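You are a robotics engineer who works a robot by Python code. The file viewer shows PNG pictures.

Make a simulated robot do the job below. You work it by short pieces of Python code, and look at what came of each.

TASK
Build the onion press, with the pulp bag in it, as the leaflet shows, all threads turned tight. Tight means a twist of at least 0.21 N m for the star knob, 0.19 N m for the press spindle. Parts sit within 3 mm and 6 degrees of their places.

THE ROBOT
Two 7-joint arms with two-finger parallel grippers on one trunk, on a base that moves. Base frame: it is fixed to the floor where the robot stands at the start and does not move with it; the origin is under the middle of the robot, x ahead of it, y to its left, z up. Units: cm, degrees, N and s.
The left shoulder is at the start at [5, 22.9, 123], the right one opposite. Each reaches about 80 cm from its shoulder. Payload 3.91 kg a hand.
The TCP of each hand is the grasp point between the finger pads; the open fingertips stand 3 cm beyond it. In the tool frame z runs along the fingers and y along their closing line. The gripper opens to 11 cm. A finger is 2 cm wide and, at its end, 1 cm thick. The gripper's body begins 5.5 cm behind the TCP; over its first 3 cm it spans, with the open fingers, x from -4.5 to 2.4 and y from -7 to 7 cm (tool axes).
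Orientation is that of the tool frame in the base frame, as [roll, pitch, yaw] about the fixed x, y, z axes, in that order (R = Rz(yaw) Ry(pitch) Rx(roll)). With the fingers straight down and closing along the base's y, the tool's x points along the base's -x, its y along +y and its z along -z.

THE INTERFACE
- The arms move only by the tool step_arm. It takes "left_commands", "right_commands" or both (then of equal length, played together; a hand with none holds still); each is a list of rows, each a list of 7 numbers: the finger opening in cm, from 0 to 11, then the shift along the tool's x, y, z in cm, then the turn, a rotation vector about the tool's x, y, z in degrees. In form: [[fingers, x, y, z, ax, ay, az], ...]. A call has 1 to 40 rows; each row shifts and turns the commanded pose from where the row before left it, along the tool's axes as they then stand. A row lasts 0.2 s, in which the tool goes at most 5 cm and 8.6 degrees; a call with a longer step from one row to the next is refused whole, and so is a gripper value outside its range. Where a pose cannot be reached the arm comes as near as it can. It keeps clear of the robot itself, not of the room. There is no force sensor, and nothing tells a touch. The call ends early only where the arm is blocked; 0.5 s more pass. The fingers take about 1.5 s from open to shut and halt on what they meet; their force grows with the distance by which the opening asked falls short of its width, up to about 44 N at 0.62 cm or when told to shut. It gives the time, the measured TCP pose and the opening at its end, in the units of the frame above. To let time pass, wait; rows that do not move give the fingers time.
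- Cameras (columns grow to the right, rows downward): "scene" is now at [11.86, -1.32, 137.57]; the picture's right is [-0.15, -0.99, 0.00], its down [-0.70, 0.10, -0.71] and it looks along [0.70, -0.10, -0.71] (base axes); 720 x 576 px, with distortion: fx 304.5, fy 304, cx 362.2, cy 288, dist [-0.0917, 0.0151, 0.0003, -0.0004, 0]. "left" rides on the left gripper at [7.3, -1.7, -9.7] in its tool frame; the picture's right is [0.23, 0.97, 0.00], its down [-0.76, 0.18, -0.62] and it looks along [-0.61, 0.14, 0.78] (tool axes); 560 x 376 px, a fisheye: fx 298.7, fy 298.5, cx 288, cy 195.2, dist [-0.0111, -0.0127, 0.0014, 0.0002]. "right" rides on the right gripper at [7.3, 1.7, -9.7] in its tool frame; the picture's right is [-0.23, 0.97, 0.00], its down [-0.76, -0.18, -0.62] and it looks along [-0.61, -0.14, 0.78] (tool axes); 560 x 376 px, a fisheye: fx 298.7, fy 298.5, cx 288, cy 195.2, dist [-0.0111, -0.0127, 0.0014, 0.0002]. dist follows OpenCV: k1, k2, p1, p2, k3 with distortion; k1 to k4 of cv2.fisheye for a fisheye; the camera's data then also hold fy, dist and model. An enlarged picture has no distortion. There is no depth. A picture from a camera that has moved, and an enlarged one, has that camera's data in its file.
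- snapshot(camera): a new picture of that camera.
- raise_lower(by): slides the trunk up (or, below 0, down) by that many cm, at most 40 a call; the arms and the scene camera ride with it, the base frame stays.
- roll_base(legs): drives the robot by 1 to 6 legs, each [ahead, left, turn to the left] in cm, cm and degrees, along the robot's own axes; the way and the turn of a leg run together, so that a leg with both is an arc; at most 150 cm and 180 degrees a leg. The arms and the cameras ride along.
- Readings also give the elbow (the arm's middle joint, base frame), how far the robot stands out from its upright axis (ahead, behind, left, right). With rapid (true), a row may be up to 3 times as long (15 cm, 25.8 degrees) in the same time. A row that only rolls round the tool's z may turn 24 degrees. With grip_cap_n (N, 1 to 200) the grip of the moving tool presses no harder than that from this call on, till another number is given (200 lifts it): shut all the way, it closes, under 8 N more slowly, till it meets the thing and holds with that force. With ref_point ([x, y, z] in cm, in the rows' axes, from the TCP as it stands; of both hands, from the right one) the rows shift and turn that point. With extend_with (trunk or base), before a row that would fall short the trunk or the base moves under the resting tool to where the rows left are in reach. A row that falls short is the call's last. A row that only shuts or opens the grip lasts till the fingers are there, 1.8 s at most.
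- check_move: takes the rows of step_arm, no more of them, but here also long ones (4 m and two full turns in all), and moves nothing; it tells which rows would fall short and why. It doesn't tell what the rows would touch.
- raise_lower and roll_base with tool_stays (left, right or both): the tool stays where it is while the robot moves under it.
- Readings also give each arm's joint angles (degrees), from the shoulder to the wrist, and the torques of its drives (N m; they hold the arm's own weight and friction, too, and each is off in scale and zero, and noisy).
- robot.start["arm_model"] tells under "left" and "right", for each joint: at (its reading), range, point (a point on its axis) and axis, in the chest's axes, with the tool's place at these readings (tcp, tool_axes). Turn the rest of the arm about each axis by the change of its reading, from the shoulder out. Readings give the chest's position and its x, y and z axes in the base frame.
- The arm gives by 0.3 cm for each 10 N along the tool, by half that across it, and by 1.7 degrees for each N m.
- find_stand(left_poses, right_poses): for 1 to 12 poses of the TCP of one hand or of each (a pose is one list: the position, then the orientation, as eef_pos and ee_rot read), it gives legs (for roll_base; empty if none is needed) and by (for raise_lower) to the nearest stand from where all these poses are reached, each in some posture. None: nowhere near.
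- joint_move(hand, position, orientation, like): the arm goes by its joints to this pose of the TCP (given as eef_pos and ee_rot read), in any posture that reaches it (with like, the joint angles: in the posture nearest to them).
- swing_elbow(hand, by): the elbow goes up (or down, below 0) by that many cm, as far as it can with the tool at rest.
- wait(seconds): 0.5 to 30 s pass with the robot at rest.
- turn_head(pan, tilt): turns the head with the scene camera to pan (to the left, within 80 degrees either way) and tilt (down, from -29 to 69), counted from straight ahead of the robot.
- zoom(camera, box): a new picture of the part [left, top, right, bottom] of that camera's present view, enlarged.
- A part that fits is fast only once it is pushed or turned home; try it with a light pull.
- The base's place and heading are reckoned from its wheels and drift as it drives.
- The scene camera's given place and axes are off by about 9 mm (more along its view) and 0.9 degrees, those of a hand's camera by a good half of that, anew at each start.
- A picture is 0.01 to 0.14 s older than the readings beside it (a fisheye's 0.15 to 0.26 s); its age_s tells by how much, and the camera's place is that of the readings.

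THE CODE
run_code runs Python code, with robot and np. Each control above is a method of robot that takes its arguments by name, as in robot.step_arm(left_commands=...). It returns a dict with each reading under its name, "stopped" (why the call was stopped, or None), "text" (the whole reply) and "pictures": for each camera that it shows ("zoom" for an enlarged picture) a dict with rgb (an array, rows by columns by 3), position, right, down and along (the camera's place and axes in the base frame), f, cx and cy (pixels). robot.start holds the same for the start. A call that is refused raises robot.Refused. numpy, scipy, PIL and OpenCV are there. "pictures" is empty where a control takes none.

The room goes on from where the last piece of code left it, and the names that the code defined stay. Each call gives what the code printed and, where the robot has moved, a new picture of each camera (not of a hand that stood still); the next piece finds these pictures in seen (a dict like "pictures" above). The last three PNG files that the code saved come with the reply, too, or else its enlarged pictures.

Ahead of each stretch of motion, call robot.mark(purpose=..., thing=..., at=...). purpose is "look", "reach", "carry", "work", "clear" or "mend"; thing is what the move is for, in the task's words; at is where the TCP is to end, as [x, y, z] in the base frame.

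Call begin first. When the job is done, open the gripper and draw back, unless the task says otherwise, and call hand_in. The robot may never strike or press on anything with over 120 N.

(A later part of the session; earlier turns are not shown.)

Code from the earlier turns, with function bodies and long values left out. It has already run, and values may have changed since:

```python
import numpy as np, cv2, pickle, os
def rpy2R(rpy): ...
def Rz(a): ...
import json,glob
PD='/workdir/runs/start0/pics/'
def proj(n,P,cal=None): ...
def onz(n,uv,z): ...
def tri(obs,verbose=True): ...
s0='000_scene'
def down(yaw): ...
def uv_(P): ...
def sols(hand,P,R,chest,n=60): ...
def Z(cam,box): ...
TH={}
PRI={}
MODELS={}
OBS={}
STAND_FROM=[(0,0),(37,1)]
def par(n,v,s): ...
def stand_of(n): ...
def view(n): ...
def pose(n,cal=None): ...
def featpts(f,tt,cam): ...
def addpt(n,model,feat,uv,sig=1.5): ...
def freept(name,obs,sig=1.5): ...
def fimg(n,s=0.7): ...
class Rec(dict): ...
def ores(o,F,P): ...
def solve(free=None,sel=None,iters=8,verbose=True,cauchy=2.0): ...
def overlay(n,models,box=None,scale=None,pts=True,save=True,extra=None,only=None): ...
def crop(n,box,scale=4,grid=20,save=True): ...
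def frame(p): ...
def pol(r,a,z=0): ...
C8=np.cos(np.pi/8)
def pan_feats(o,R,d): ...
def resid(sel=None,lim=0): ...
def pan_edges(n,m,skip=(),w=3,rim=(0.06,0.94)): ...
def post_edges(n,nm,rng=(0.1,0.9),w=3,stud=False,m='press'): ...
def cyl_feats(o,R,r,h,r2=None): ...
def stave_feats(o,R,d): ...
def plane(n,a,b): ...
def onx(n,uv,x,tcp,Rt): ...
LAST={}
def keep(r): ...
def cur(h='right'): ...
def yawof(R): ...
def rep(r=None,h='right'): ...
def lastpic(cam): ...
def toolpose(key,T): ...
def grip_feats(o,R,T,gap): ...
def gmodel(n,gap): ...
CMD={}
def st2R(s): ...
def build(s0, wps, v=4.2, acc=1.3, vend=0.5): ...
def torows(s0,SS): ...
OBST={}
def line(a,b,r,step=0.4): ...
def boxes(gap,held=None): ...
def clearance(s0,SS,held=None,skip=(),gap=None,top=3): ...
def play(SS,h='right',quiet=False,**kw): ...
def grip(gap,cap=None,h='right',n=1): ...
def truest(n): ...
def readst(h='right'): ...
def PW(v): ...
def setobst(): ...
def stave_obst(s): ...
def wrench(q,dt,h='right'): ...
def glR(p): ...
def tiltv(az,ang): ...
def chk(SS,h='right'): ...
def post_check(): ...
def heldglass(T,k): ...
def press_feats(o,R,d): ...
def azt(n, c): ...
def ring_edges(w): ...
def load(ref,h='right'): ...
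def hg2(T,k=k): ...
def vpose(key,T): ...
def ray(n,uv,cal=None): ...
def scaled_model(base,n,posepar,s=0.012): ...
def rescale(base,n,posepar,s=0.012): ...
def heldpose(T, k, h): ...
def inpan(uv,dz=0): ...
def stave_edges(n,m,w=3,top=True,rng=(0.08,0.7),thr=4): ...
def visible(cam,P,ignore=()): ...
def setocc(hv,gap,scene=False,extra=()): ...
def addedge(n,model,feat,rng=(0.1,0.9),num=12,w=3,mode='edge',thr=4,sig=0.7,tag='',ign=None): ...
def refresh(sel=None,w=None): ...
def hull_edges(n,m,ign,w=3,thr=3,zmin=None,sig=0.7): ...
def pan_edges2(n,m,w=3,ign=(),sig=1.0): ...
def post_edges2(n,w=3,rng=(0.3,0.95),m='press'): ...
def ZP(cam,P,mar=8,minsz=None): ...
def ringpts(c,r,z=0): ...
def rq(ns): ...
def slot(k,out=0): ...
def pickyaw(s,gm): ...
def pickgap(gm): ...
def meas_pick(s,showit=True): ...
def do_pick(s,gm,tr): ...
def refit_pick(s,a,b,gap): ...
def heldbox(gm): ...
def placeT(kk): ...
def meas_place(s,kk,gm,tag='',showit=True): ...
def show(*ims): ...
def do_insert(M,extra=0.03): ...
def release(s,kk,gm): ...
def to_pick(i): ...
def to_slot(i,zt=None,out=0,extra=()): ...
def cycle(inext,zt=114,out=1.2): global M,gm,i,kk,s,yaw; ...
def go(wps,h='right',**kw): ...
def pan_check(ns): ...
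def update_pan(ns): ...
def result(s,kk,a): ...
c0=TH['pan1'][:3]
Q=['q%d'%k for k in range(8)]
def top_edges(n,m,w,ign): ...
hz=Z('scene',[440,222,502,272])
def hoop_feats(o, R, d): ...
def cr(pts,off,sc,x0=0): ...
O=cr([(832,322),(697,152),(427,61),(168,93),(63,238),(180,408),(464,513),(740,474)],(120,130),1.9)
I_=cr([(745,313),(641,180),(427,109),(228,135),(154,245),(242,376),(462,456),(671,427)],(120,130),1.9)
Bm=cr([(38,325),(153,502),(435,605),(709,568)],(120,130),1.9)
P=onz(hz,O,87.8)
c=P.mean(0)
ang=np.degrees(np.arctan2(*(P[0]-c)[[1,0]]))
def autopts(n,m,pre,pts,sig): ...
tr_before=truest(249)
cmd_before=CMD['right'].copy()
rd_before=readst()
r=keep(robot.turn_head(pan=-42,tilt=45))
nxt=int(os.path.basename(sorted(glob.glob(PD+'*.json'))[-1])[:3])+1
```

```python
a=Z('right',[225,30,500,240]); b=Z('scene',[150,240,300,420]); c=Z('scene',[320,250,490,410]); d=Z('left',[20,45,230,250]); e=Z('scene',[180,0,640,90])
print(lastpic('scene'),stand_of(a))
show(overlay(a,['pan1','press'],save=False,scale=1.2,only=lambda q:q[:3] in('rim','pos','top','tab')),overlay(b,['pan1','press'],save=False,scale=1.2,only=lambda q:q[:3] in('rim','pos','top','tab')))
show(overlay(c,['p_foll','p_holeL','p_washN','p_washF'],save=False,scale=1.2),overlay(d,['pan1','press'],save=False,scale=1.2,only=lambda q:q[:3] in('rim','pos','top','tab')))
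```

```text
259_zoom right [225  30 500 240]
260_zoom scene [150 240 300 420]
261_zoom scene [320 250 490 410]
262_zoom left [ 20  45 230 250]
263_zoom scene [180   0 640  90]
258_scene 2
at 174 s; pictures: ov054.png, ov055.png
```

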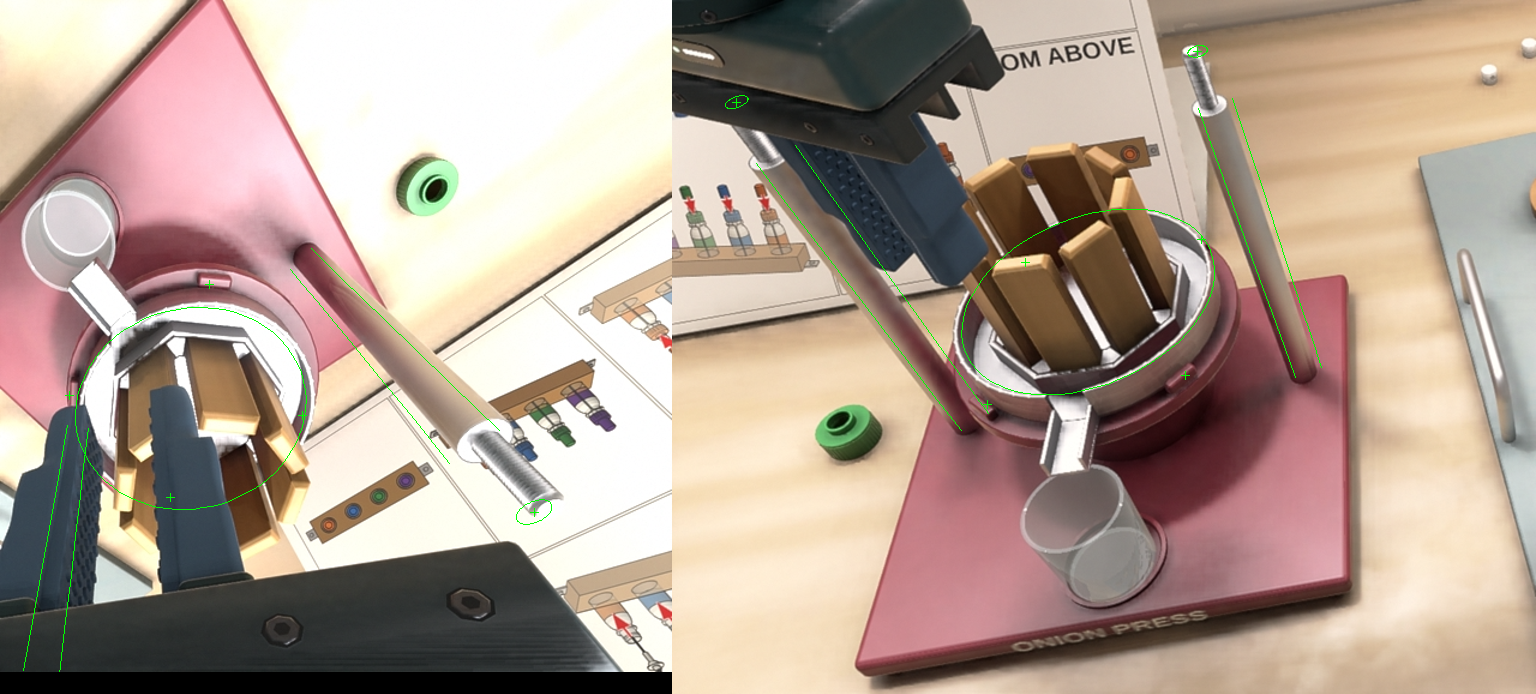

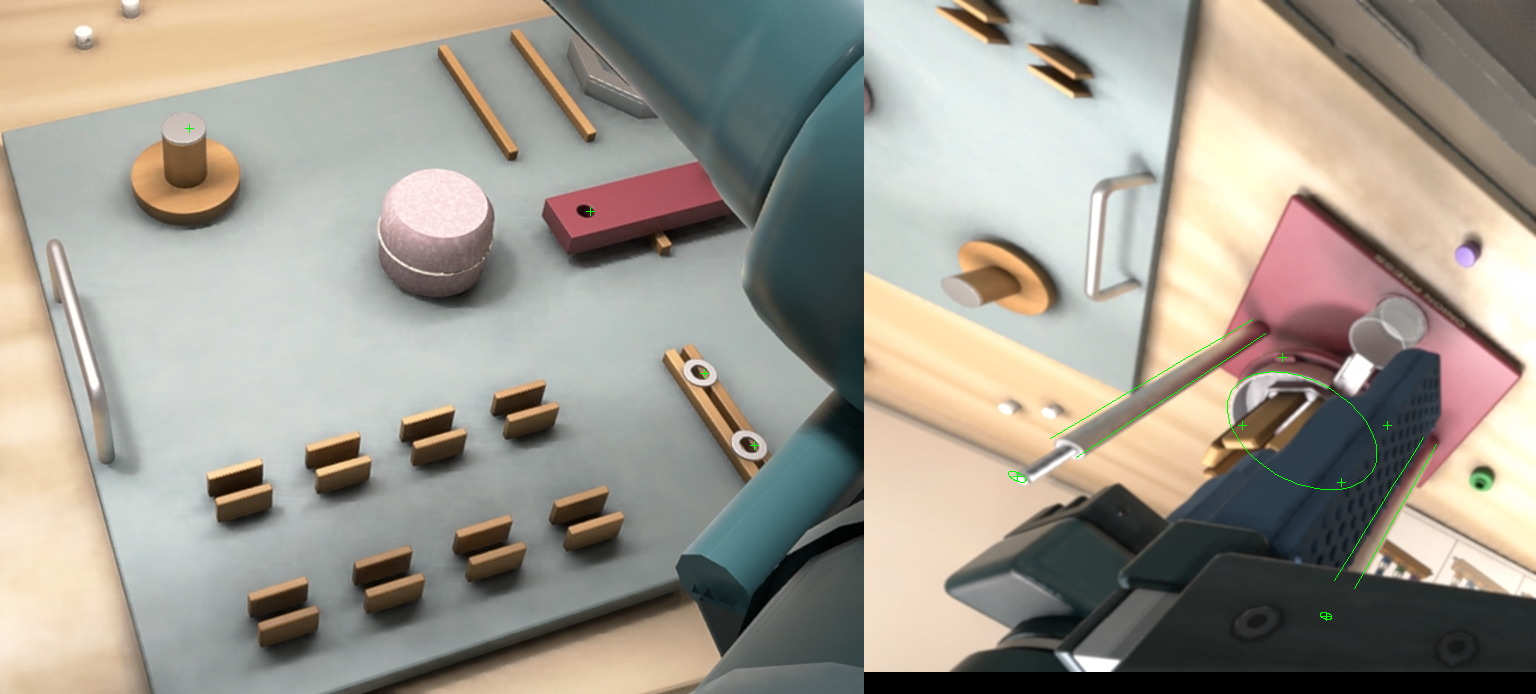

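```python
addpt(c,'p_foll','p',(153,106.5),1.5); addpt(c,'p_holeL','p',(487.5,176),1.5); addpt(c,'p_washF','p',(583.5,310.5),1.5); addpt(c,'p_washN','p',(624,371),1.5)
addpt(b,'press','topR',((1191-672)/1.2,43),2); addpt(b,'press','tab2',((1180-672)/1.2,377/1.2),2); addpt(a,'press','tab1',(213/1.2,280/1.2),2)
ns=[a,b,c,d]; fr=['stand2']+[view(n) for n in ns]; hv=view(a)
solve(free=fr,sel=lambda q:q[0] in ns,verbose=False)
for w in (5,3):
    setocc(hv,1.7); pan_edges2(a,'pan1',w); post_edges2(a,w,(0.05,0.95))
    for q in Q: hull_edges(a,q,(q,),w,zmin=95.1)
    setocc(hv,1.7,True); pan_edges2(b,'pan1',w); post_edges2(b,w,(0.05,0.95)); post_edges(d,'R',w=w)
    for q in Q: hull_edges(b,q,(q,),3,zmin=95.1)
    solve(free=fr,sel=lambda q:q[0] in ns,verbose=lambda k:w==3)
rq(ns)
STAND=2
def cur(h='right'):
    s=TH['stand%d'%STAND]; S=Rz(s[2]); c0=np.array([20.,30,0])
    return S@(np.array(LAST[h+'_eef_pos'],float)-c0)+c0+[s[0],s[1],0], S@rpy2R(LAST[h+'_ee_rot'])
def toodo(P):
    s=TH['stand%d'%STAND]; c0=np.array([20.,30,0]); return Rz(-s[2])@(np.array(P,float)-c0-[s[0],s[1],0])+c0
def mark(purpose,thing,at): robot.mark(purpose=purpose,thing=thing,at=toodo(at).round(1).tolist())
CMD['right'][3]+=18.3
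ta=truest(a); ra=readst(); print(ta,ra)
dy=(ta[3]-tr_before[3]+ra[3]-rd_before[3])/2
CMD['right']=np.r_[ta[:3]+Rz(dy)@(cmd_before[:3]-tr_before[:3]),cmd_before[3]+dy,0,0,1.7]; print(CMD['right'])
CMD['left']=np.r_[cur('left')[0],yawof(cur('left')[1]),0,0,11]
pose(e); crop(e,(0,0,720,579),1.2,40)
```

```text
n 495 median |res| px 0.38
n 490 median |res| px 0.36
  stand2 [-0.022 -0.152 -0.15 ] +- [0.04 0.06 0.07]
  v259_right [-0.008  0.001 -0.034  0.035  0.067 -0.062] +- [0.03 0.03 0.02 0.05 0.06 0.06]
  v260_scene [-0.004 -0.023 -0.039  0.011  0.01   0.005] +- [0.03 0.03 0.03 0.04 0.04 0.05]
  v262_left [ 0.011  0.022  0.     0.045 -0.024  0.05 ] +- [0.04 0.04 0.04 0.06 0.07 0.06]
259: 196 pts, med 0.37; 260: 263 pts, med 0.35; 261: 8 pts, med 0.52; 262: 23 pts, med 0.34
[ 63.748  29.5   108.903 -40.335  -0.069  -0.003] [ 63.887  29.443 108.95  -40.35   -0.141  -0.011]
[ 63.714  29.547 108.969 -40.259   0.      0.      1.7  ]
at 174 s; pictures: ov056.png
```

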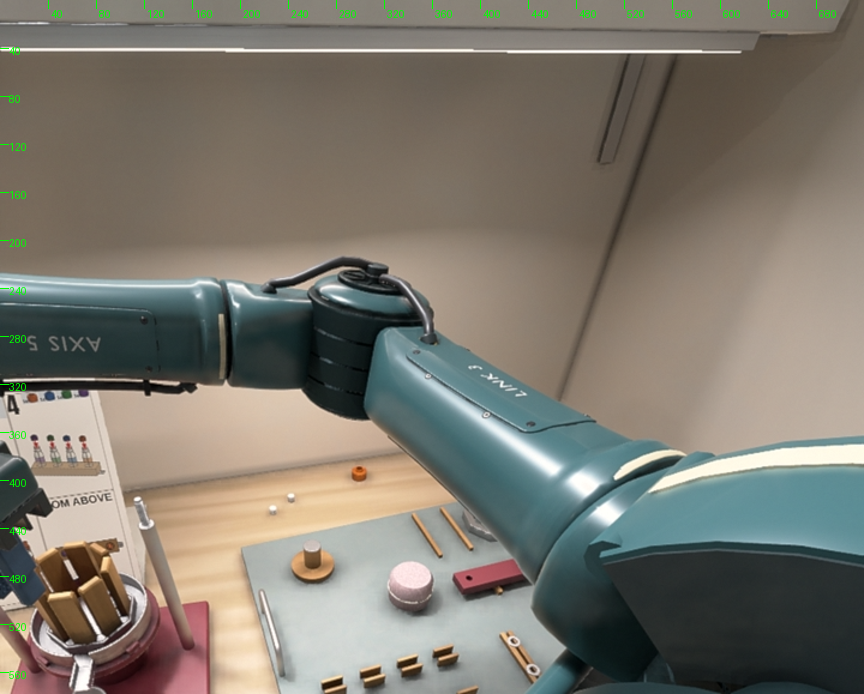

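```python
t,d_=ray(e,[(697,26),(627,41)]); tb=uv_(t)[0]; db=uv_(d_); print('shelf corner',tb+db[0]*((-43-tb[1])/db[0,1])); print(uv_(tri([(e,(627,41)),(s0,(556,12))])))
print('spindle knob',onz(47,[(322,130),(407,128)],94.6), 'handle R',tri([(47,(480,217)),(55,(50,362))]),tri([(47,(588,293)),(21,(18,95))]))
for k_ in ['bag','foll','folld']: print(k_,len(OBST[k_]))
OBST['spindle']=np.vstack([[[*(np.array([71.0,-39.2,94.5])+pol(2.75,a_)),0.55] for a_ in range(0,360,10)],line([71,-39.2,87],[71,-39.2,94],1.2)])
OBST['beam']=np.vstack([line(TH['p_holeL']+[dx,1.4,-0.5],TH['p_holeR']+[dx,-1.4,-0.5],0.55) for dx in(-1,0,1)])
for q in Q: OBST[q]=stave_obst(TH[q])
hp=TH['hoop0']; yh=hp[3]+45; print(yh)
mark('reach','hoop',np.r_[hp[:2],89.6])
wps=[dict(p=PW([-8,-8,22]),yaw=-50,b=6),dict(p=[68,-20,104],yaw=-95,gap=10.2,b=7),dict(p=np.r_[hp[:2],101],yaw=yh,b=3),dict(p=np.r_[hp[:2],92.4],v=1.4)]
r=go(wps,minc=0.8,v=4)
a=ZP('right',ringpts(hp[:3],5),mar=10); b=ZP('scene',ringpts(hp[:3],5),mar=10,minsz=70); c=Z('right',[0,0,560,376]); hv=view(a); PRI[hv][1][:]=[.1]*6
g=gmodel(a,r['right_finger_gap'])
show(overlay(a,['hoop0',g],save=False,scale=1.4,only=lambda q:q[1]=='e' or q[0]=='n'),overlay(b,['hoop0',g],save=False,scale=1.2,only=lambda q:q[1]=='e' or q[0] in 'nf'))
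```

```text
shelf corner [ 79.92  -43.    140.002]
[ 70.64  -44.132 138.596] miss [0.11, 0.11]
[[ 77.176 -31.33  138.596]]
[ 58.034 -32.98   97.44 ] miss [0.64, 0.64]
[ 54.085 -42.55   91.173] miss [0.17, 0.17]
spindle knob [[ 72.654 -37.117  94.6  ]
 [ 70.001 -42.535  94.6  ]] handle R [ 58.034 -32.98   97.44 ] [ 54.085 -42.55   91.173]
bag 108
foll 6
folld 36
-107.33189161862899
rows 24 clearance [(('spindle', 'body'), (3.1, 24.0)), (('postR', 'fing+'), (3.27, 4.5)), (('postR', 'tip+'), (3.55, 4.5))]
t 179.3 pos [ 72.05  -30.748  92.52 ] yaw -107.45 zaxis [ 0.002 -0.001 -1.   ] gap 10.2 q [62.9, 81.3, -81.4, 63.1, -85.3, 71.9, -73.6] tq [6.97, 5.52, 5.95, -0.49, 0.0, -0.2, -0.1] chest z 123.36 
266_zoom right [191.  39. 382. 213.]
267_zoom scene [422. 227. 492. 297.]
268_zoom right [  0   0 560 376]
at 179 s; pictures: scene, right, ov057.png
```

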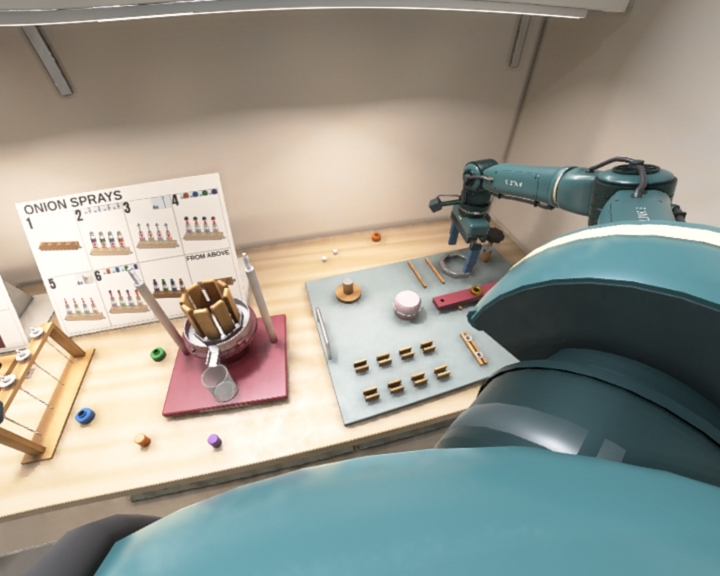

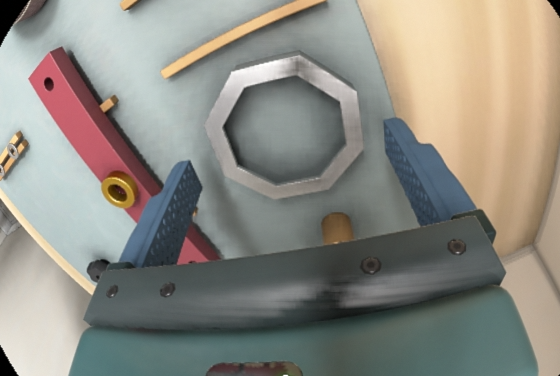

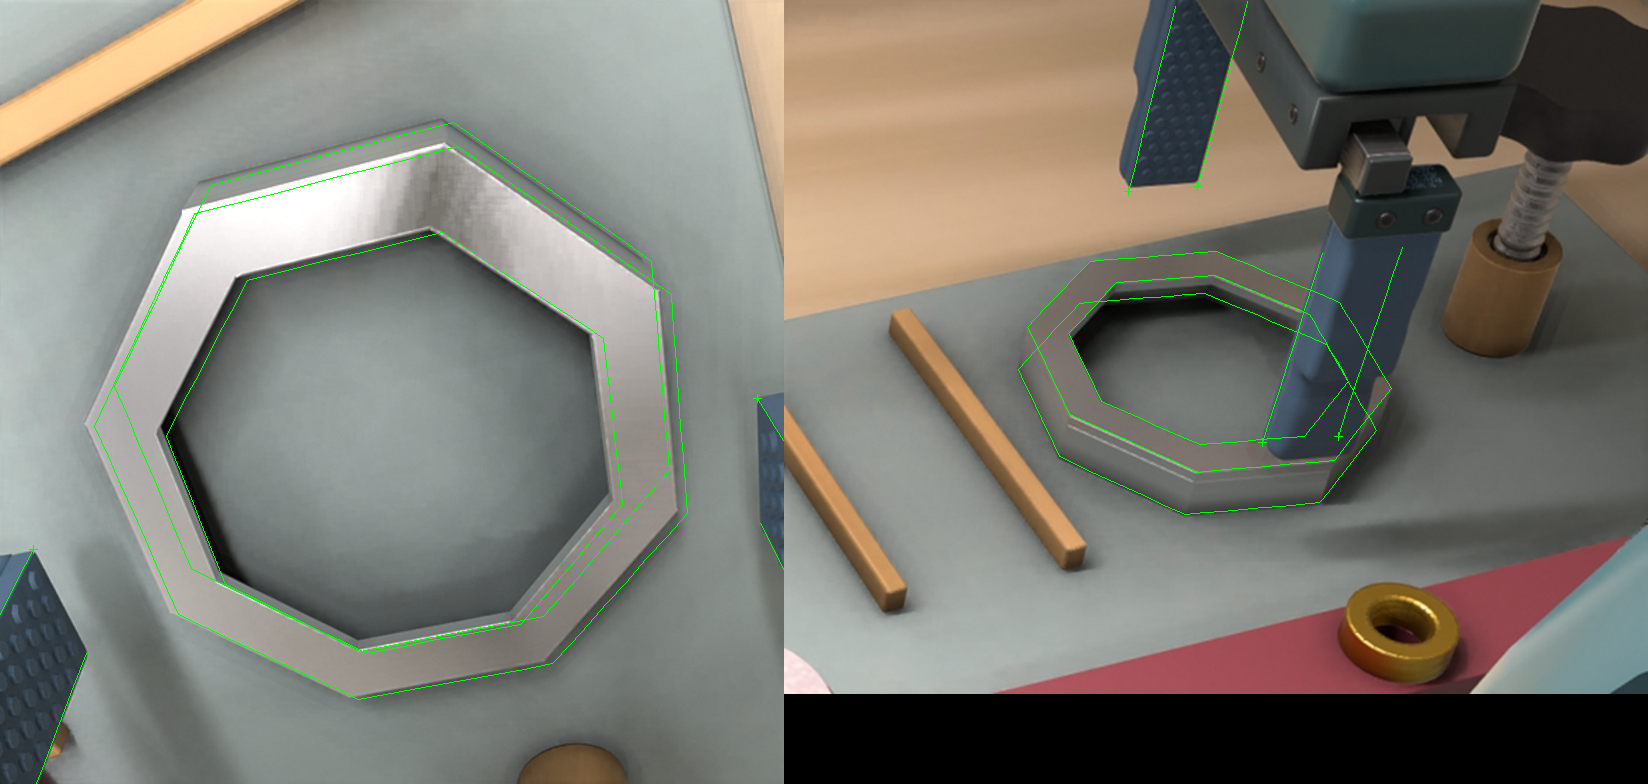

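```python
def hoop_edges(n,m,w,ign=(),sig=1.0):
    t,_=pose(n); F=MODELS[m](TH); c=np.mean([F['oc%d'%k][1] for k in range(8)],0); N=0
    for k in range(8):
        mid=(F['oe%d'%k][1]+F['oe%d'%k][2])/2; out=(mid-c)/np.linalg.norm(mid-c); facing=(t-mid)@out>0
        N+=addedge(n,m,'oe%d'%k,(0.15,0.85),6,w,'edge',3,sig*(1.5 if facing else 1),ign=ign)
        N+=addedge(n,m,'ie%d'%k,(0.15,0.85),6,w,'edge',3,sig*(1 if facing else 1.5),ign=ign)
    return N
autopts(a,'hoop0','oc',np.array([(445,144),(183,211),(86,425),(171,610),(354,697),(546,660),(678,511),(659,289)])/1.4,2)
solve(free=[hv,'hoop0','hoop_d'],sel=lambda q:q[1]=='hoop0',verbose=False)
for w in(4,3):
    setocc(hv,10.2); hoop_edges(a,'hoop0',w); setocc(hv,10.2,True); hoop_edges(b,'hoop0',w)
    addpt(b,g,'np',((1129-784)/1.2,186/1.2),1.5); addpt(b,g,'fp',((1198-784)/1.2,181/1.2),1.5); addpt(b,g,'am',((1293-784)/1.2,113/1.2),1.5); addpt(b,g,'bm',((1259-784)/1.2,62/1.2),1.5)
    solve(free=[hv,view(b),'hoop0','hoop_d'],sel=lambda q:q[1]=='hoop0' or q[0] in(a,b),verbose=False)
tr=truest(a); rq([a,b]); print(TH['hoop0'],TH['hoop_d'],tr,CMD['right'],TH[hv])
beamz=Z('right',[15,35,225,280]); nutz=Z('right',[80,150,160,230])
hp=TH['hoop0']; ref=dict(LAST); d=np.r_[hp[:2],hp[2]-TH['hoop_d'][2]+0.35+3]-tr[:3]; print(d)
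go([dict(d=[d[0],d[1],-1.0],yaw=CMD['right'][3]+hp[3]+45-tr[3],b=0.3,v=0.9),dict(d=[0,0,d[2]+1.0],v=0.8)],check=False,settle=0)
w=load(ref); print(w); assert abs(w[2])<5
r=grip(0,cap=30)
```

```text
266: 106 pts, med 0.35; 267: 45 pts, med 0.63
[  72.122  -30.565   87.738 -152.302] [4.368 3.362 1.469] [  72.087  -30.756   92.505 -107.497   -0.006   -0.141] [  72.128  -30.574   92.4   -107.332    0.       0.      10.2  ] [ 0.117 -0.117  0.093  0.072 -0.039 -0.015]
270_zoom right [ 15  35 225 280]
271_zoom right [ 80 150 160 230]
[ 0.036  0.192 -2.885]
t 180.5 pos [ 72.181 -30.318  89.54 ] yaw -107.45 zaxis [ 0.002 -0.001 -1.   ] gap 10.2 q [59.8, 78.9, -82.3, 60.5, -83.9, 68.0, -74.4] tq [7.04, 6.3, 5.47, -0.5, 0.03, -0.21, -0.05] chest z 123.36 
[ 2.859 -1.484 -0.936  0.347  0.476  0.056]
t 181.7 pos [ 72.181 -30.318  89.54 ] yaw -107.15 zaxis [ 0. -0. -1.] gap 8.68 q [59.7, 78.9, -82.3, 60.5, -83.8, 68.0, -74.8] tq [7.53, 6.47, 5.63, -0.12, -0.08, -0.13, 0.01] chest z 123.36
at 182 s; pictures: scene, right, 270_zoom.png, 271_zoom.png
```

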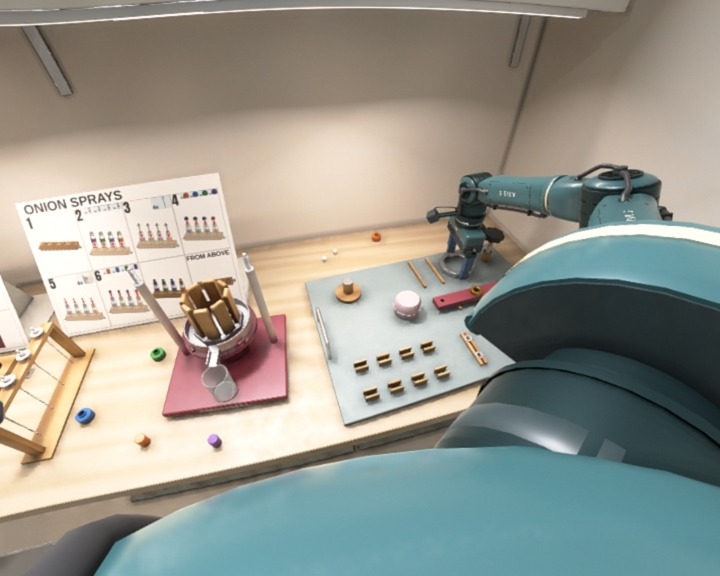

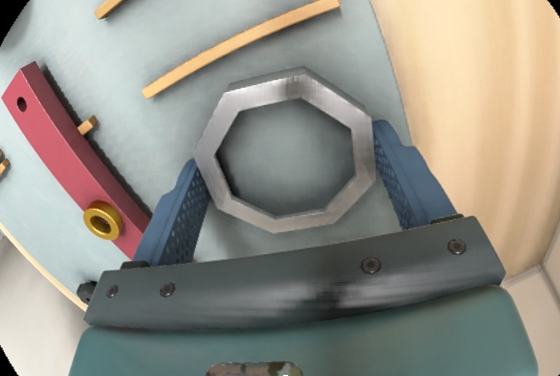

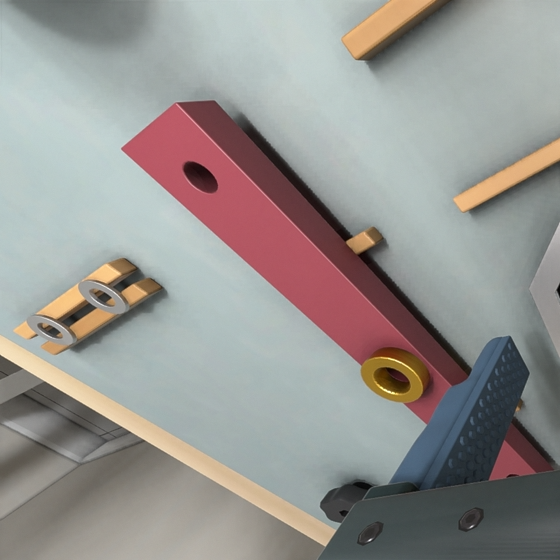

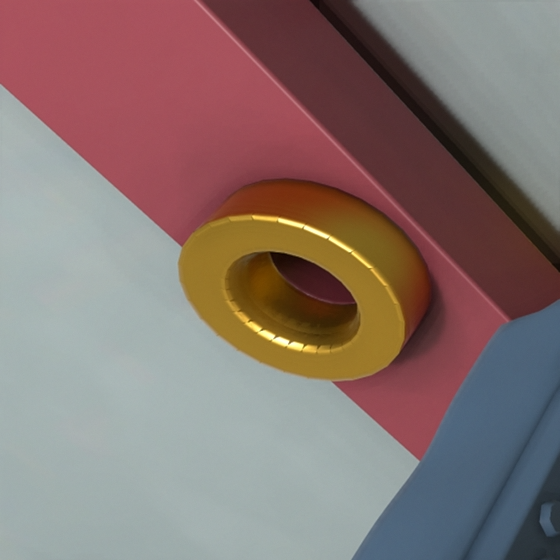

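```python
tops_c=np.mean([TH[q][:3] for q in Q],0); print(tops_c); yp=TH['pan1'][3]-270
hb=([-4.6,-4.6,1.8],[4.6,4.6,3.4])
mark('carry','hoop',np.r_[tops_c[:2],tops_c[2]+2.2])
wps=[dict(d=[0,0.2,3],b=1.5,v=1.3),dict(p=[68,-20,103],b=6),dict(p=[65,10,116],b=7),dict(p=np.r_[tops_c[:2],116],yaw=yp,b=3.5),dict(p=np.r_[tops_c[:2],109],v=1.8,b=1),dict(p=np.r_[tops_c[:2],tops_c[2]+0.7+3.35],v=1.0)]
r=go(wps,held=hb,hgap=8.7,minc=0.4,v=4)
a=Z('right',[160,20,410,255]); b=ZP('scene',np.vstack([ringpts(c0,6),ringpts(c0,5,10)]),mar=4); hv=view(a); PRI[hv][1][:]=[.1]*6
par('h_hoop',[0,0,1.88,0,0,0],[.1,.03,.1,.2,.5,.5]); MODELS['hh']=lambda T,hv=hv:hoop_feats(*heldpose(T,hv,'h_hoop'),T['hoop_d'])
g=gmodel(a,8.75)
show(overlay(a,['hh']+Q,save=False,scale=1.7,only=lambda q:q[1]=='e' or q[0]=='t'),overlay(b,['hh']+Q,save=False,scale=1.3,only=lambda q:q[1]=='e' or q[0]=='t'))
```

```text
[ 70.031  26.861 102.111]
rows 28 clearance [(('q5', 'held'), (0.51, 28.0)), (('q7', 'held'), (0.56, 28.0)), (('q0', 'held'), (0.57, 28.0))]
t 187.8 pos [ 70.02   26.777 106.08 ] yaw -104.15 zaxis [ 0.006 -0.003 -1.   ] gap 8.68 q [92.7, 21.8, -90.8, 76.7, -87.9, 90.8, -3.0] tq [15.79, -0.56, 7.18, 0.25, 0.0, -0.16, -0.05] chest z 123.26 
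277_zoom right [160  20 410 255]
278_zoom scene [158. 256. 258. 356.]
at 188 s; pictures: scene, right, ov058.png
```

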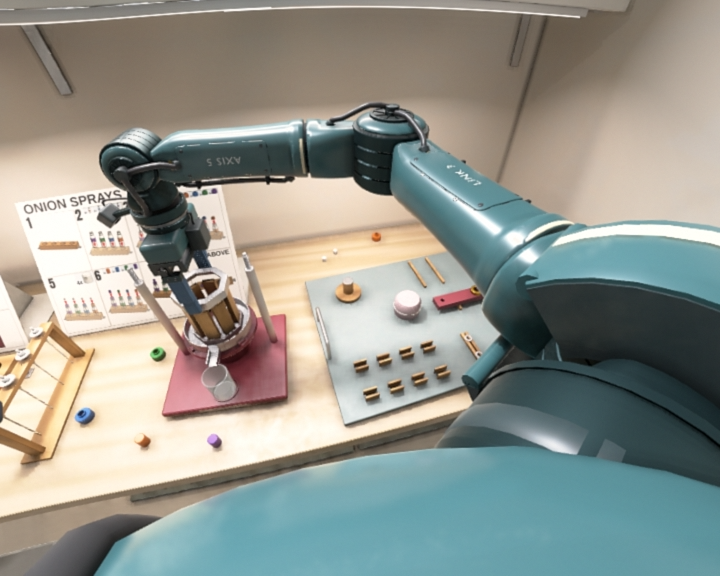

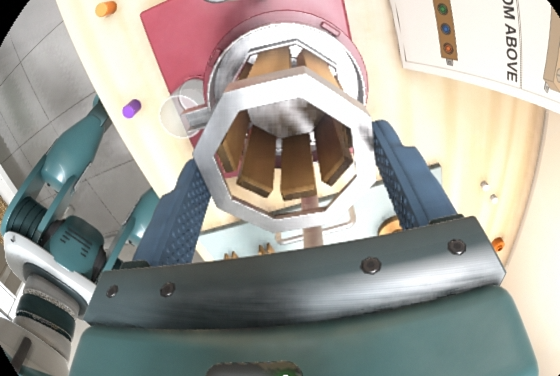

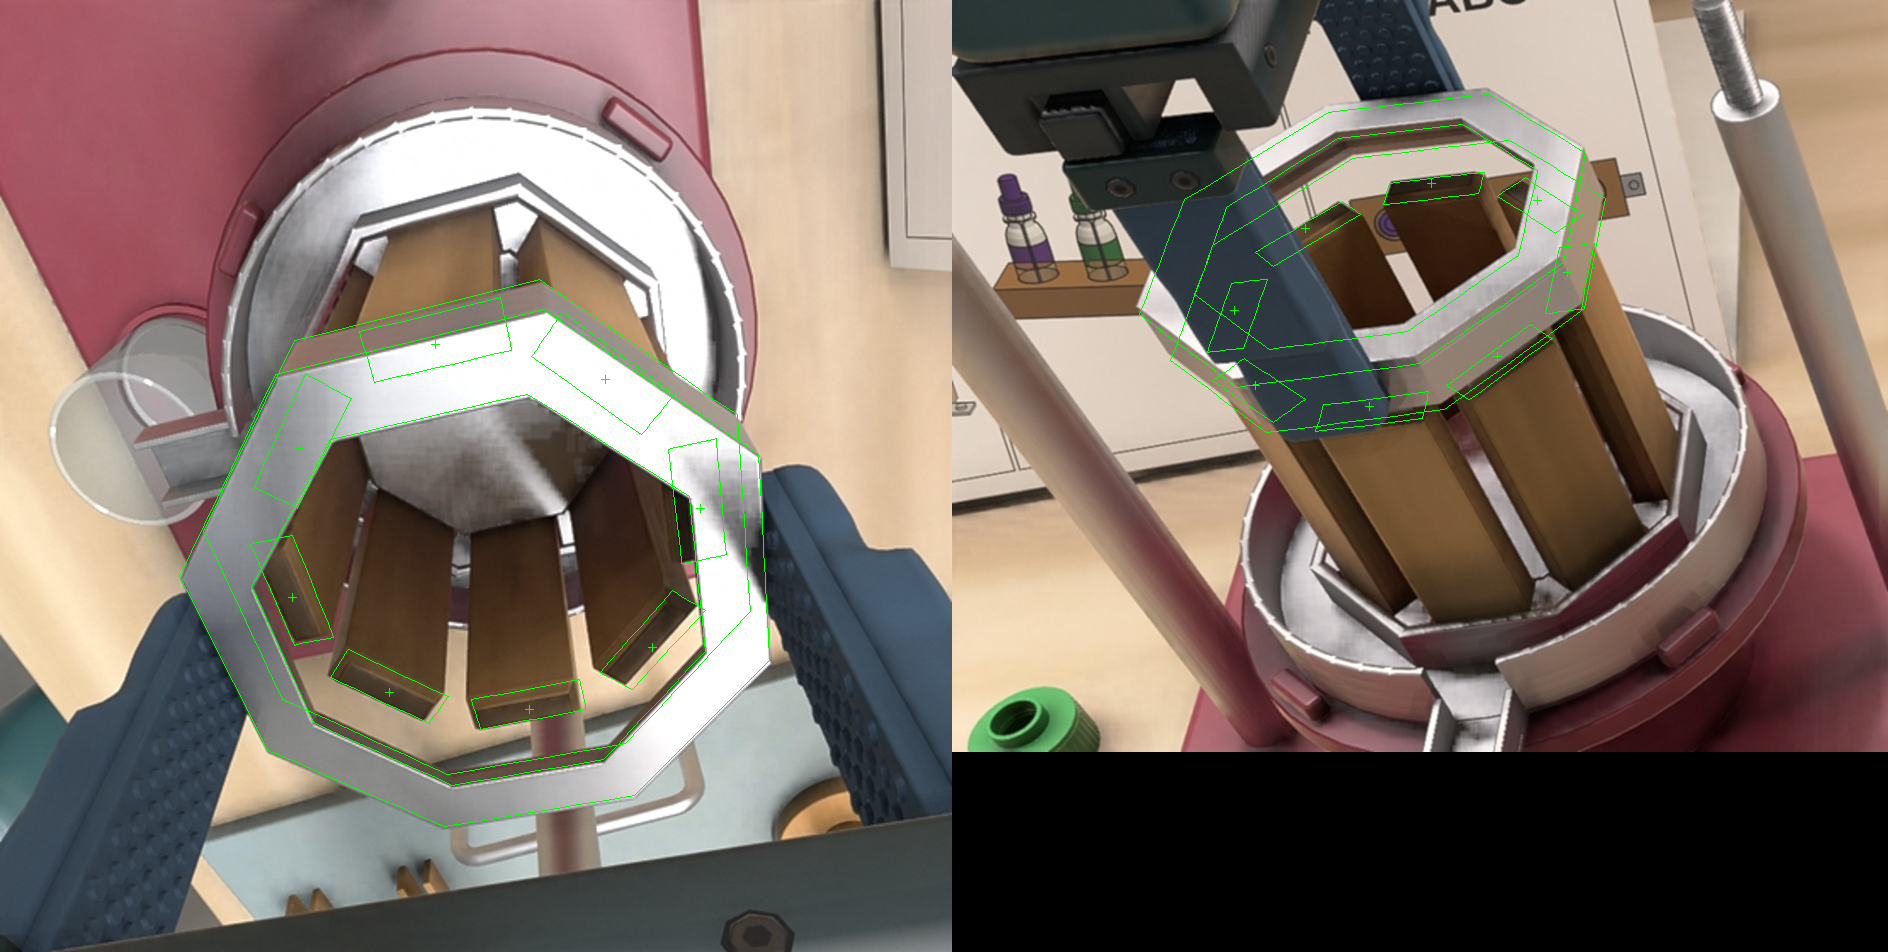

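```python
def hoop_occ(o,R):
    return [('hoop',o,R@Rz(45*k),[3.3,-1.85,-1.5],[4.42,1.85,0.03]) for k in range(8)]
for w in (6,4,3):
    ex=hoop_occ(*heldpose(TH,hv,'h_hoop'))
    setocc(hv,8.75,extra=ex); hoop_edges(a,'hh',min(w,4),('hoop',)); pan_edges2(a,'pan1',w)
    for q in Q: hull_edges(a,q,(q,),w,zmin=95.1)
    setocc(hv,8.75,True,extra=ex); hoop_edges(b,'hh',w,('hoop',)); pan_edges2(b,'pan1',3); post_edges2(b,3)
    for q in Q: hull_edges(b,q,(q,),3,zmin=95.1)
    solve(free=[hv,view(b),'h_hoop']+Q,sel=lambda q:q[0] in(a,b) or q[1] in Q,verbose=False,iters=5)
o,Rh=heldpose(TH,hv,'h_hoop'); rq([a,b]); print(TH['h_hoop'],o,Rh[:,2],truest(a),CMD['right'])
bot=o-Rh[:,2]*1.47; yw=np.degrees(np.arctan2(Rh[1,0],Rh[0,0])); dyw=(yw-TH['pan1'][3]+22.5)%45-22.5
rad=np.array([(TH['q%d'%k][:3]-bot)@pol(1,slot(k)[1]) for k in range(8)]); print('radii from hoop axis',rad,'yaw',dyw,'gap above',bot[2]-102.11)
cor=sum(rad[k]*pol(1,slot(k)[1]) for k in range(8))/4; print(cor)
show(overlay(a,['hh']+Q,save=False,scale=1.7,only=lambda q:q[1]=='e' or q[0]=='t'),overlay(b,['hh']+Q,save=False,scale=1.3,only=lambda q:q[1]=='e' or q[0]=='t'))
```

```text
277: 254 pts, med 0.41; 278: 252 pts, med 0.28
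[-0.031  0.002  1.882 -0.136 -0.268 -0.299] [ 70.036  26.798 104.22 ] [0.002 0.009 1.   ] [  70.035   26.838  106.102 -104.021   -0.282   -0.207] [  70.031   26.861  106.161 -103.639    0.       0.       0.   ]
radii from hoop axis [3.645 3.551 3.574 3.551 3.686 3.615 3.711 3.668] yaw -0.5181198806096745 gap above 0.6403619432477967
[0.016 0.064 0.   ]
at 188 s; pictures: ov059.png
```

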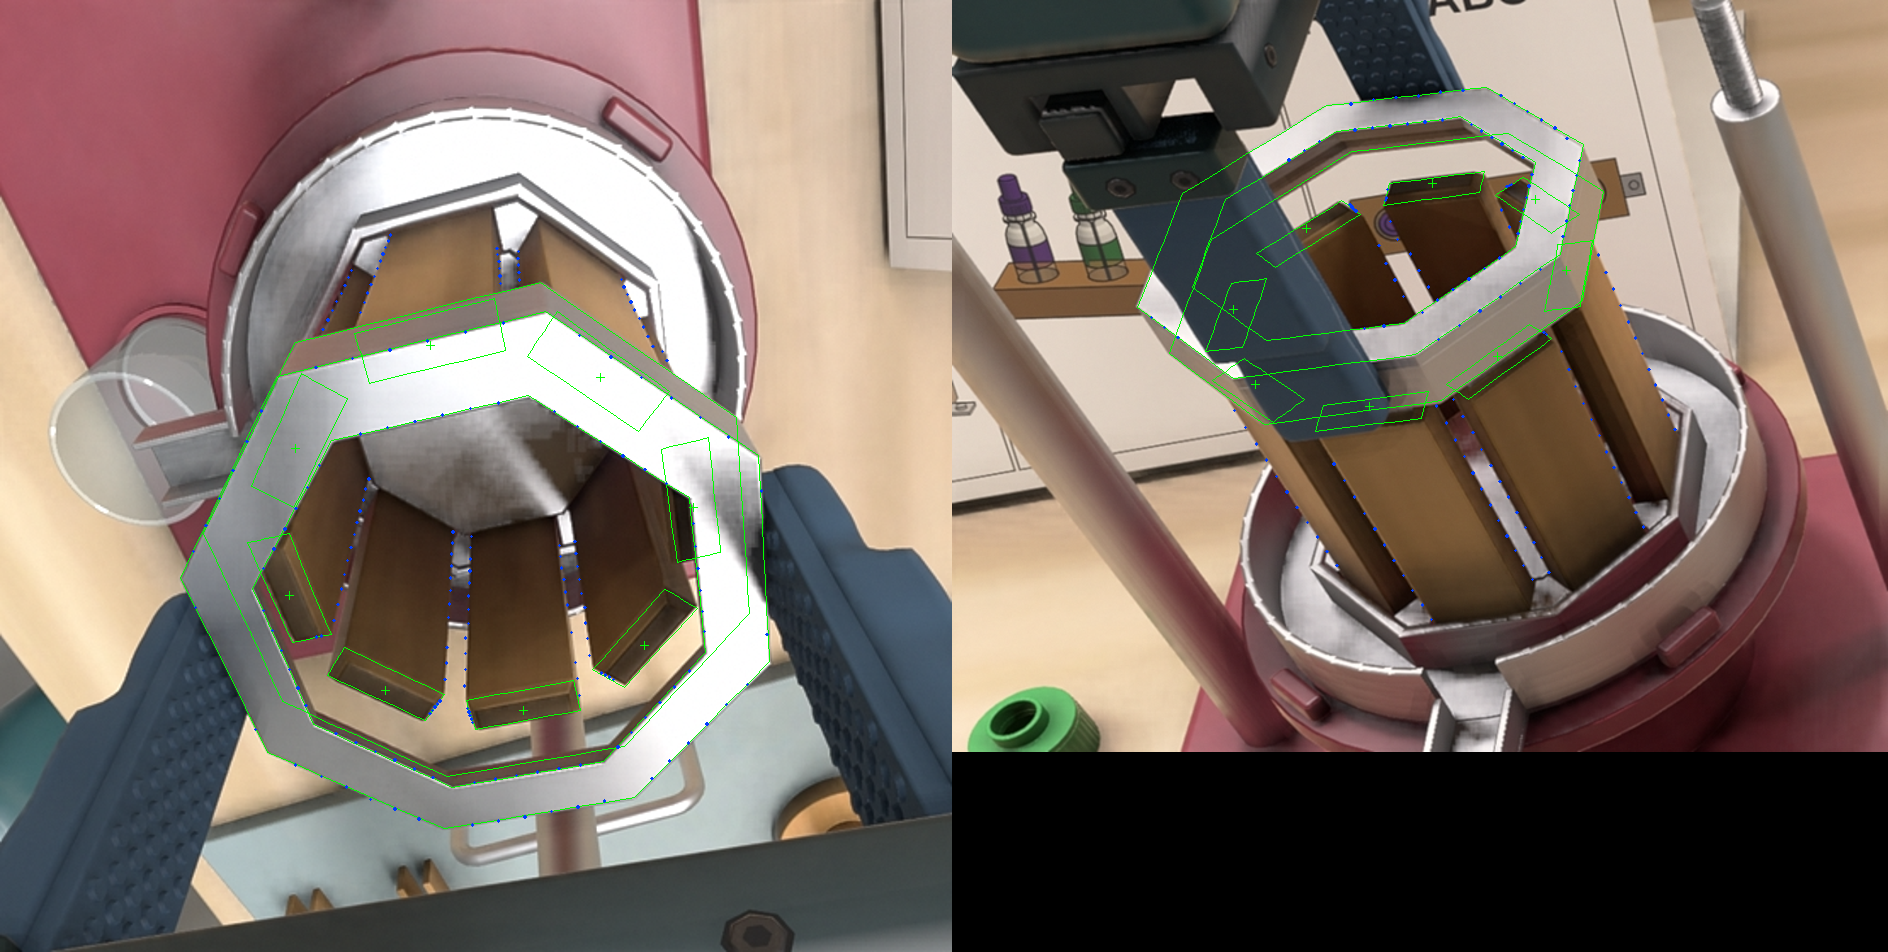

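```python
ref=dict(LAST)
r=go([dict(d=[cor[0],cor[1],-0.25],yaw=CMD['right'][3]-dyw,b=0.1,v=0.35),dict(d=[0,0,-1.58],v=0.4)],check=False,tol=1.5); w=load(ref); print(w,readst()-CMD['right'][:6])
a=Z('right',[160,20,410,255]); b=ZP('scene',np.vstack([ringpts(c0,6),ringpts(c0,5,10)]),mar=4); hv=view(a); PRI[hv][1][:]=[.1]*6
par('h_hoop2',TH['h_hoop'],[.03,.03,.1,.2,.5,.5]); MODELS['hh2']=lambda T,hv=hv:hoop_feats(*heldpose(T,hv,'h_hoop2'),T['hoop_d'])
for w in (6,3):
    ex=hoop_occ(*heldpose(TH,hv,'h_hoop2'))
    setocc(hv,8.75,extra=ex); hoop_edges(a,'hh2',min(w,4),('hoop',)); pan_edges2(a,'pan1',w)
    setocc(hv,8.75,True,extra=ex); hoop_edges(b,'hh2',w,('hoop',)); pan_edges2(b,'pan1',3); post_edges2(b,3)
    solve(free=[hv,view(b),'h_hoop2'],sel=lambda q:q[0] in(a,b),verbose=False,iters=5)
o,Rh=heldpose(TH,hv,'h_hoop2'); rq([a,b]); print(TH['h_hoop2'],o,Rh[:,2],truest(a),CMD['right'])
show(overlay(a,[],save=False,scale=1.7),overlay(b,[],save=False,scale=1.3))
```

```text
t 189.3 pos [ 70.091  26.857 104.24 ] yaw -103.25 zaxis [ 0.005 -0.003 -1.   ] gap 8.68 q [91.1, 21.8, -91.5, 76.9, -89.1, 89.2, -3.5] tq [15.71, 0.27, 7.13, 0.53, 0.0, -0.12, -0.07] chest z 123.25 
[ 3.259  2.69   0.096 -0.493  0.592 -0.025] [ 0.043 -0.068 -0.091 -0.128 -0.166 -0.269]
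281_zoom right [160  20 410 255]
282_zoom scene [158. 255. 258. 355.]
281: 144 pts, med 0.36; 282: 155 pts, med 0.23
[-0.034  0.008  1.884 -0.243 -0.409 -0.32 ] [ 69.977  26.879 102.475] [0.002 0.007 1.   ] [  69.965   26.919  104.359 -103.259   -0.174   -0.378] [  70.048   26.926  104.331 -103.121    0.       0.       0.   ]
at 189 s; pictures: scene, right, ov060.png
```

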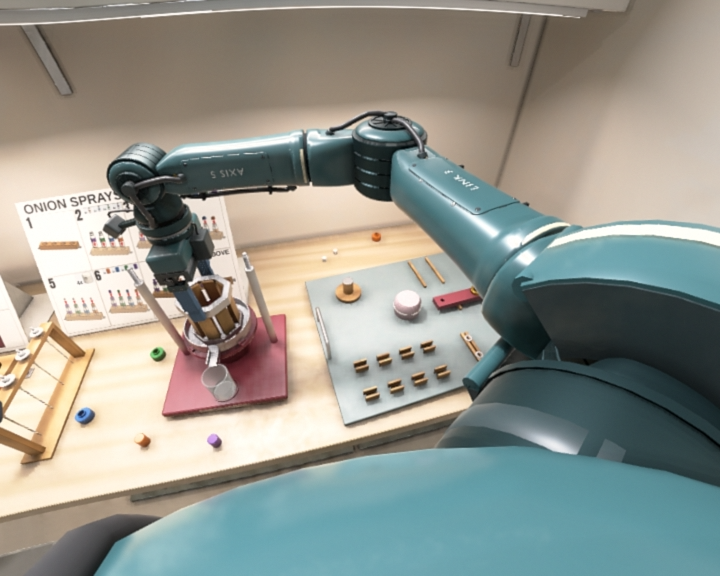

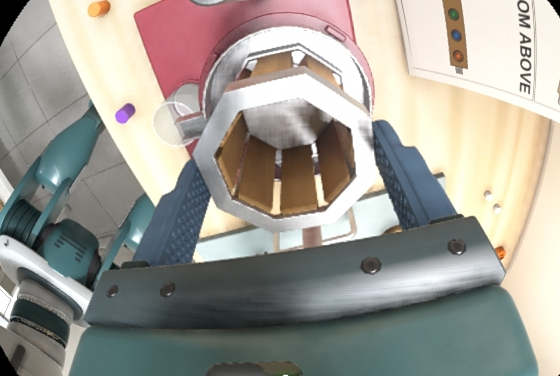

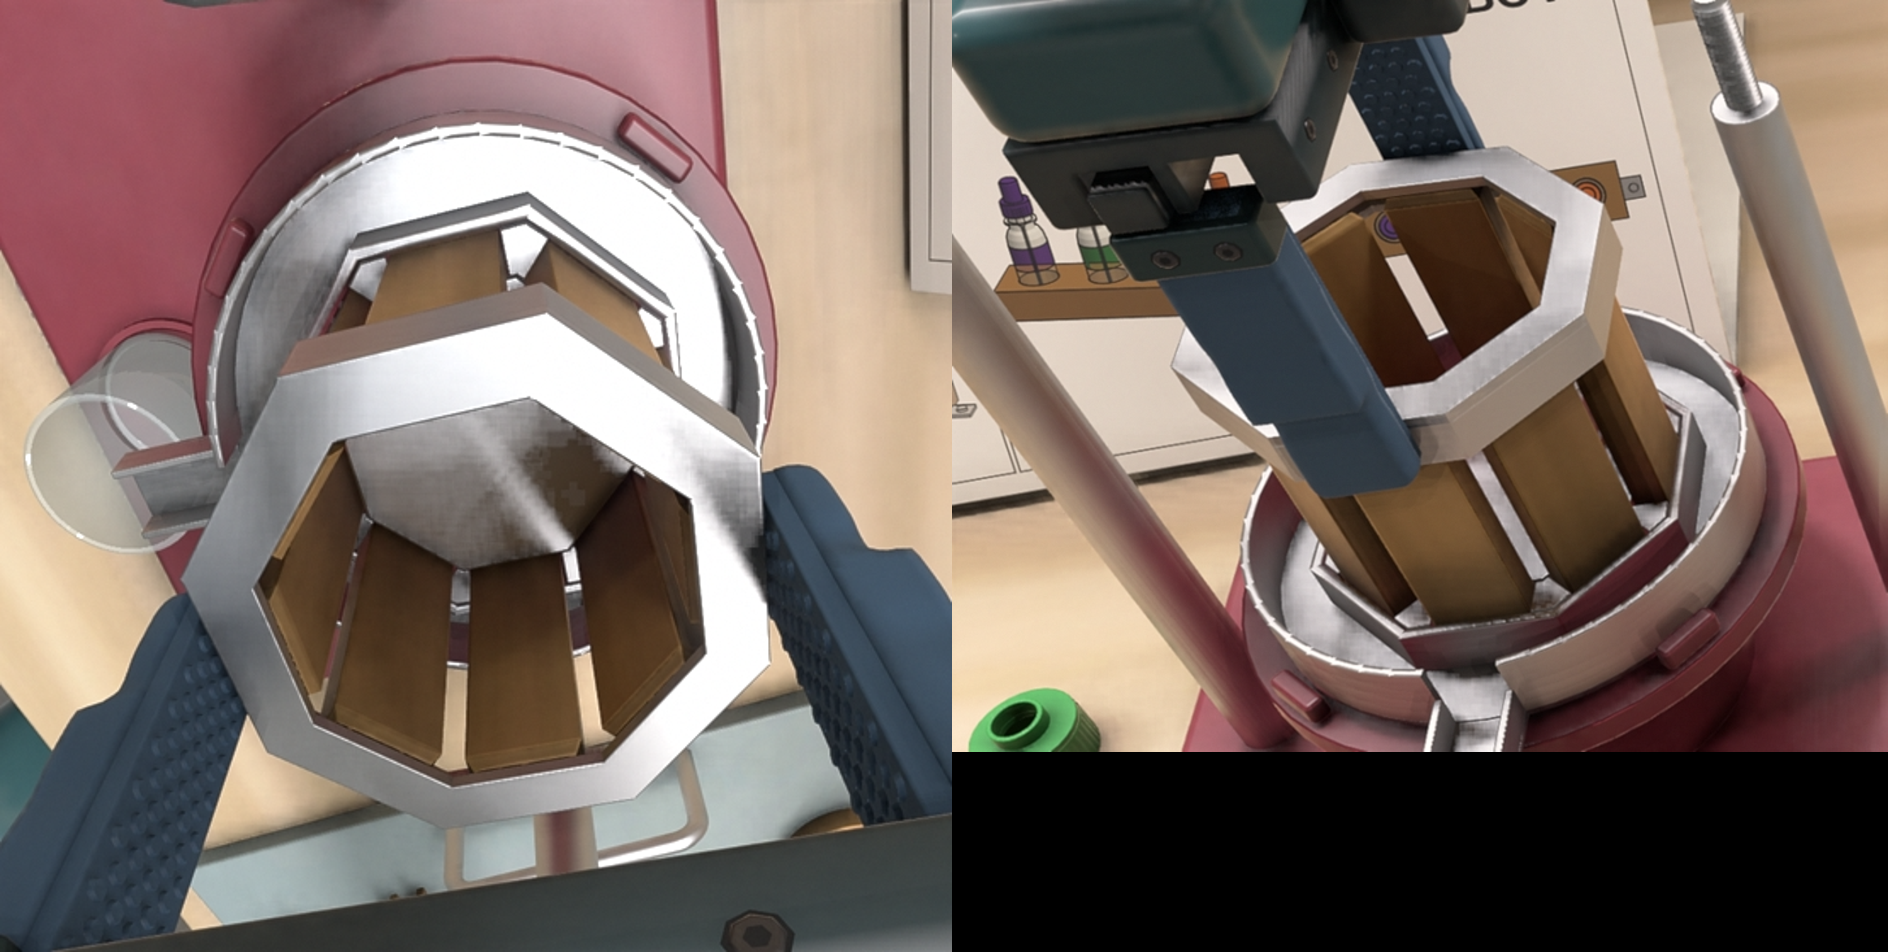

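```python
r=go([dict(d=[0,0,-0.2],v=0.3)],check=False,settle=1); w=load(ref); print(w,readst()-CMD['right'][:6])
mark('clear','hoop',CMD['right'][:3]+[0,0,8])
grip(9.8)
b=ZP('scene',np.vstack([ringpts(c0,6),ringpts(c0,5,10)]),mar=4); a=Z('right',[160,20,410,255])
bz=Z('scene',[375,275,440,335])
par('hoop1',[o[0],o[1],102.35,TH['pan1'][3],0,0],[.2,.2,.3,2,1,1]); MODELS['hoop1']=lambda T:hoop_feats(*frame(T['hoop1']),T['hoop_d']); hv=view(a); PRI[hv][1][:]=[.1]*6
for w in (7,3):
    ex=hoop_occ(*frame(TH['hoop1']))
    setocc(hv,9.8,extra=ex); hoop_edges(a,'hoop1',w,('hoop',)); pan_edges2(a,'pan1',w)
    setocc(hv,9.8,True,extra=ex); hoop_edges(b,'hoop1',w,('hoop',)); pan_edges2(b,'pan1',3); post_edges2(b,3)
    solve(free=[hv,view(b),'hoop1'],sel=lambda q:q[0] in(a,b),verbose=False,iters=5)
rq([a,b]); print(TH['hoop1'],TH['pan1'])
show(crop(bz,(160,100,560,500),2.2,40,False),crop(89,(20,280,230,430),4.5,20,False))
```

```text
t 189.8 pos [ 69.991  26.928 104.27 ] yaw -103.25 zaxis [ 0.003 -0.001 -1.   ] gap 8.68 q [91.0, 21.8, -91.5, 76.9, -89.1, 89.1, -3.6] tq [13.83, -0.26, 6.02, 0.12, -0.02, -0.12, -0.07] chest z 123.26 
[-0.267  0.605  3.937 -0.121 -0.069 -0.021] [-0.057  0.002  0.139 -0.128 -0.046 -0.195]
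t 190.4 pos [ 70.02   26.667 104.03 ] yaw -103.25 zaxis [ 0.003 -0.001 -1.   ] gap 9.76 q [90.8, 21.8, -91.6, 76.9, -89.1, 88.9, -3.6] tq [15.49, 0.24, 6.81, 0.6, -0.07, -0.18, -0.03] chest z 123.25 
286_zoom scene [158. 255. 258. 355.]
287_zoom right [160  20 410 255]
288_zoom scene [375 275 440 335]
287: 152 pts, med 0.44; 286: 153 pts, med 0.25
[ 69.954  26.876 102.436 166.317  -0.305   0.166] [ 70.002  26.866  94.966 166.361  -0.023  -0.096]
at 190 s; pictures: scene, right, ov061.png
```

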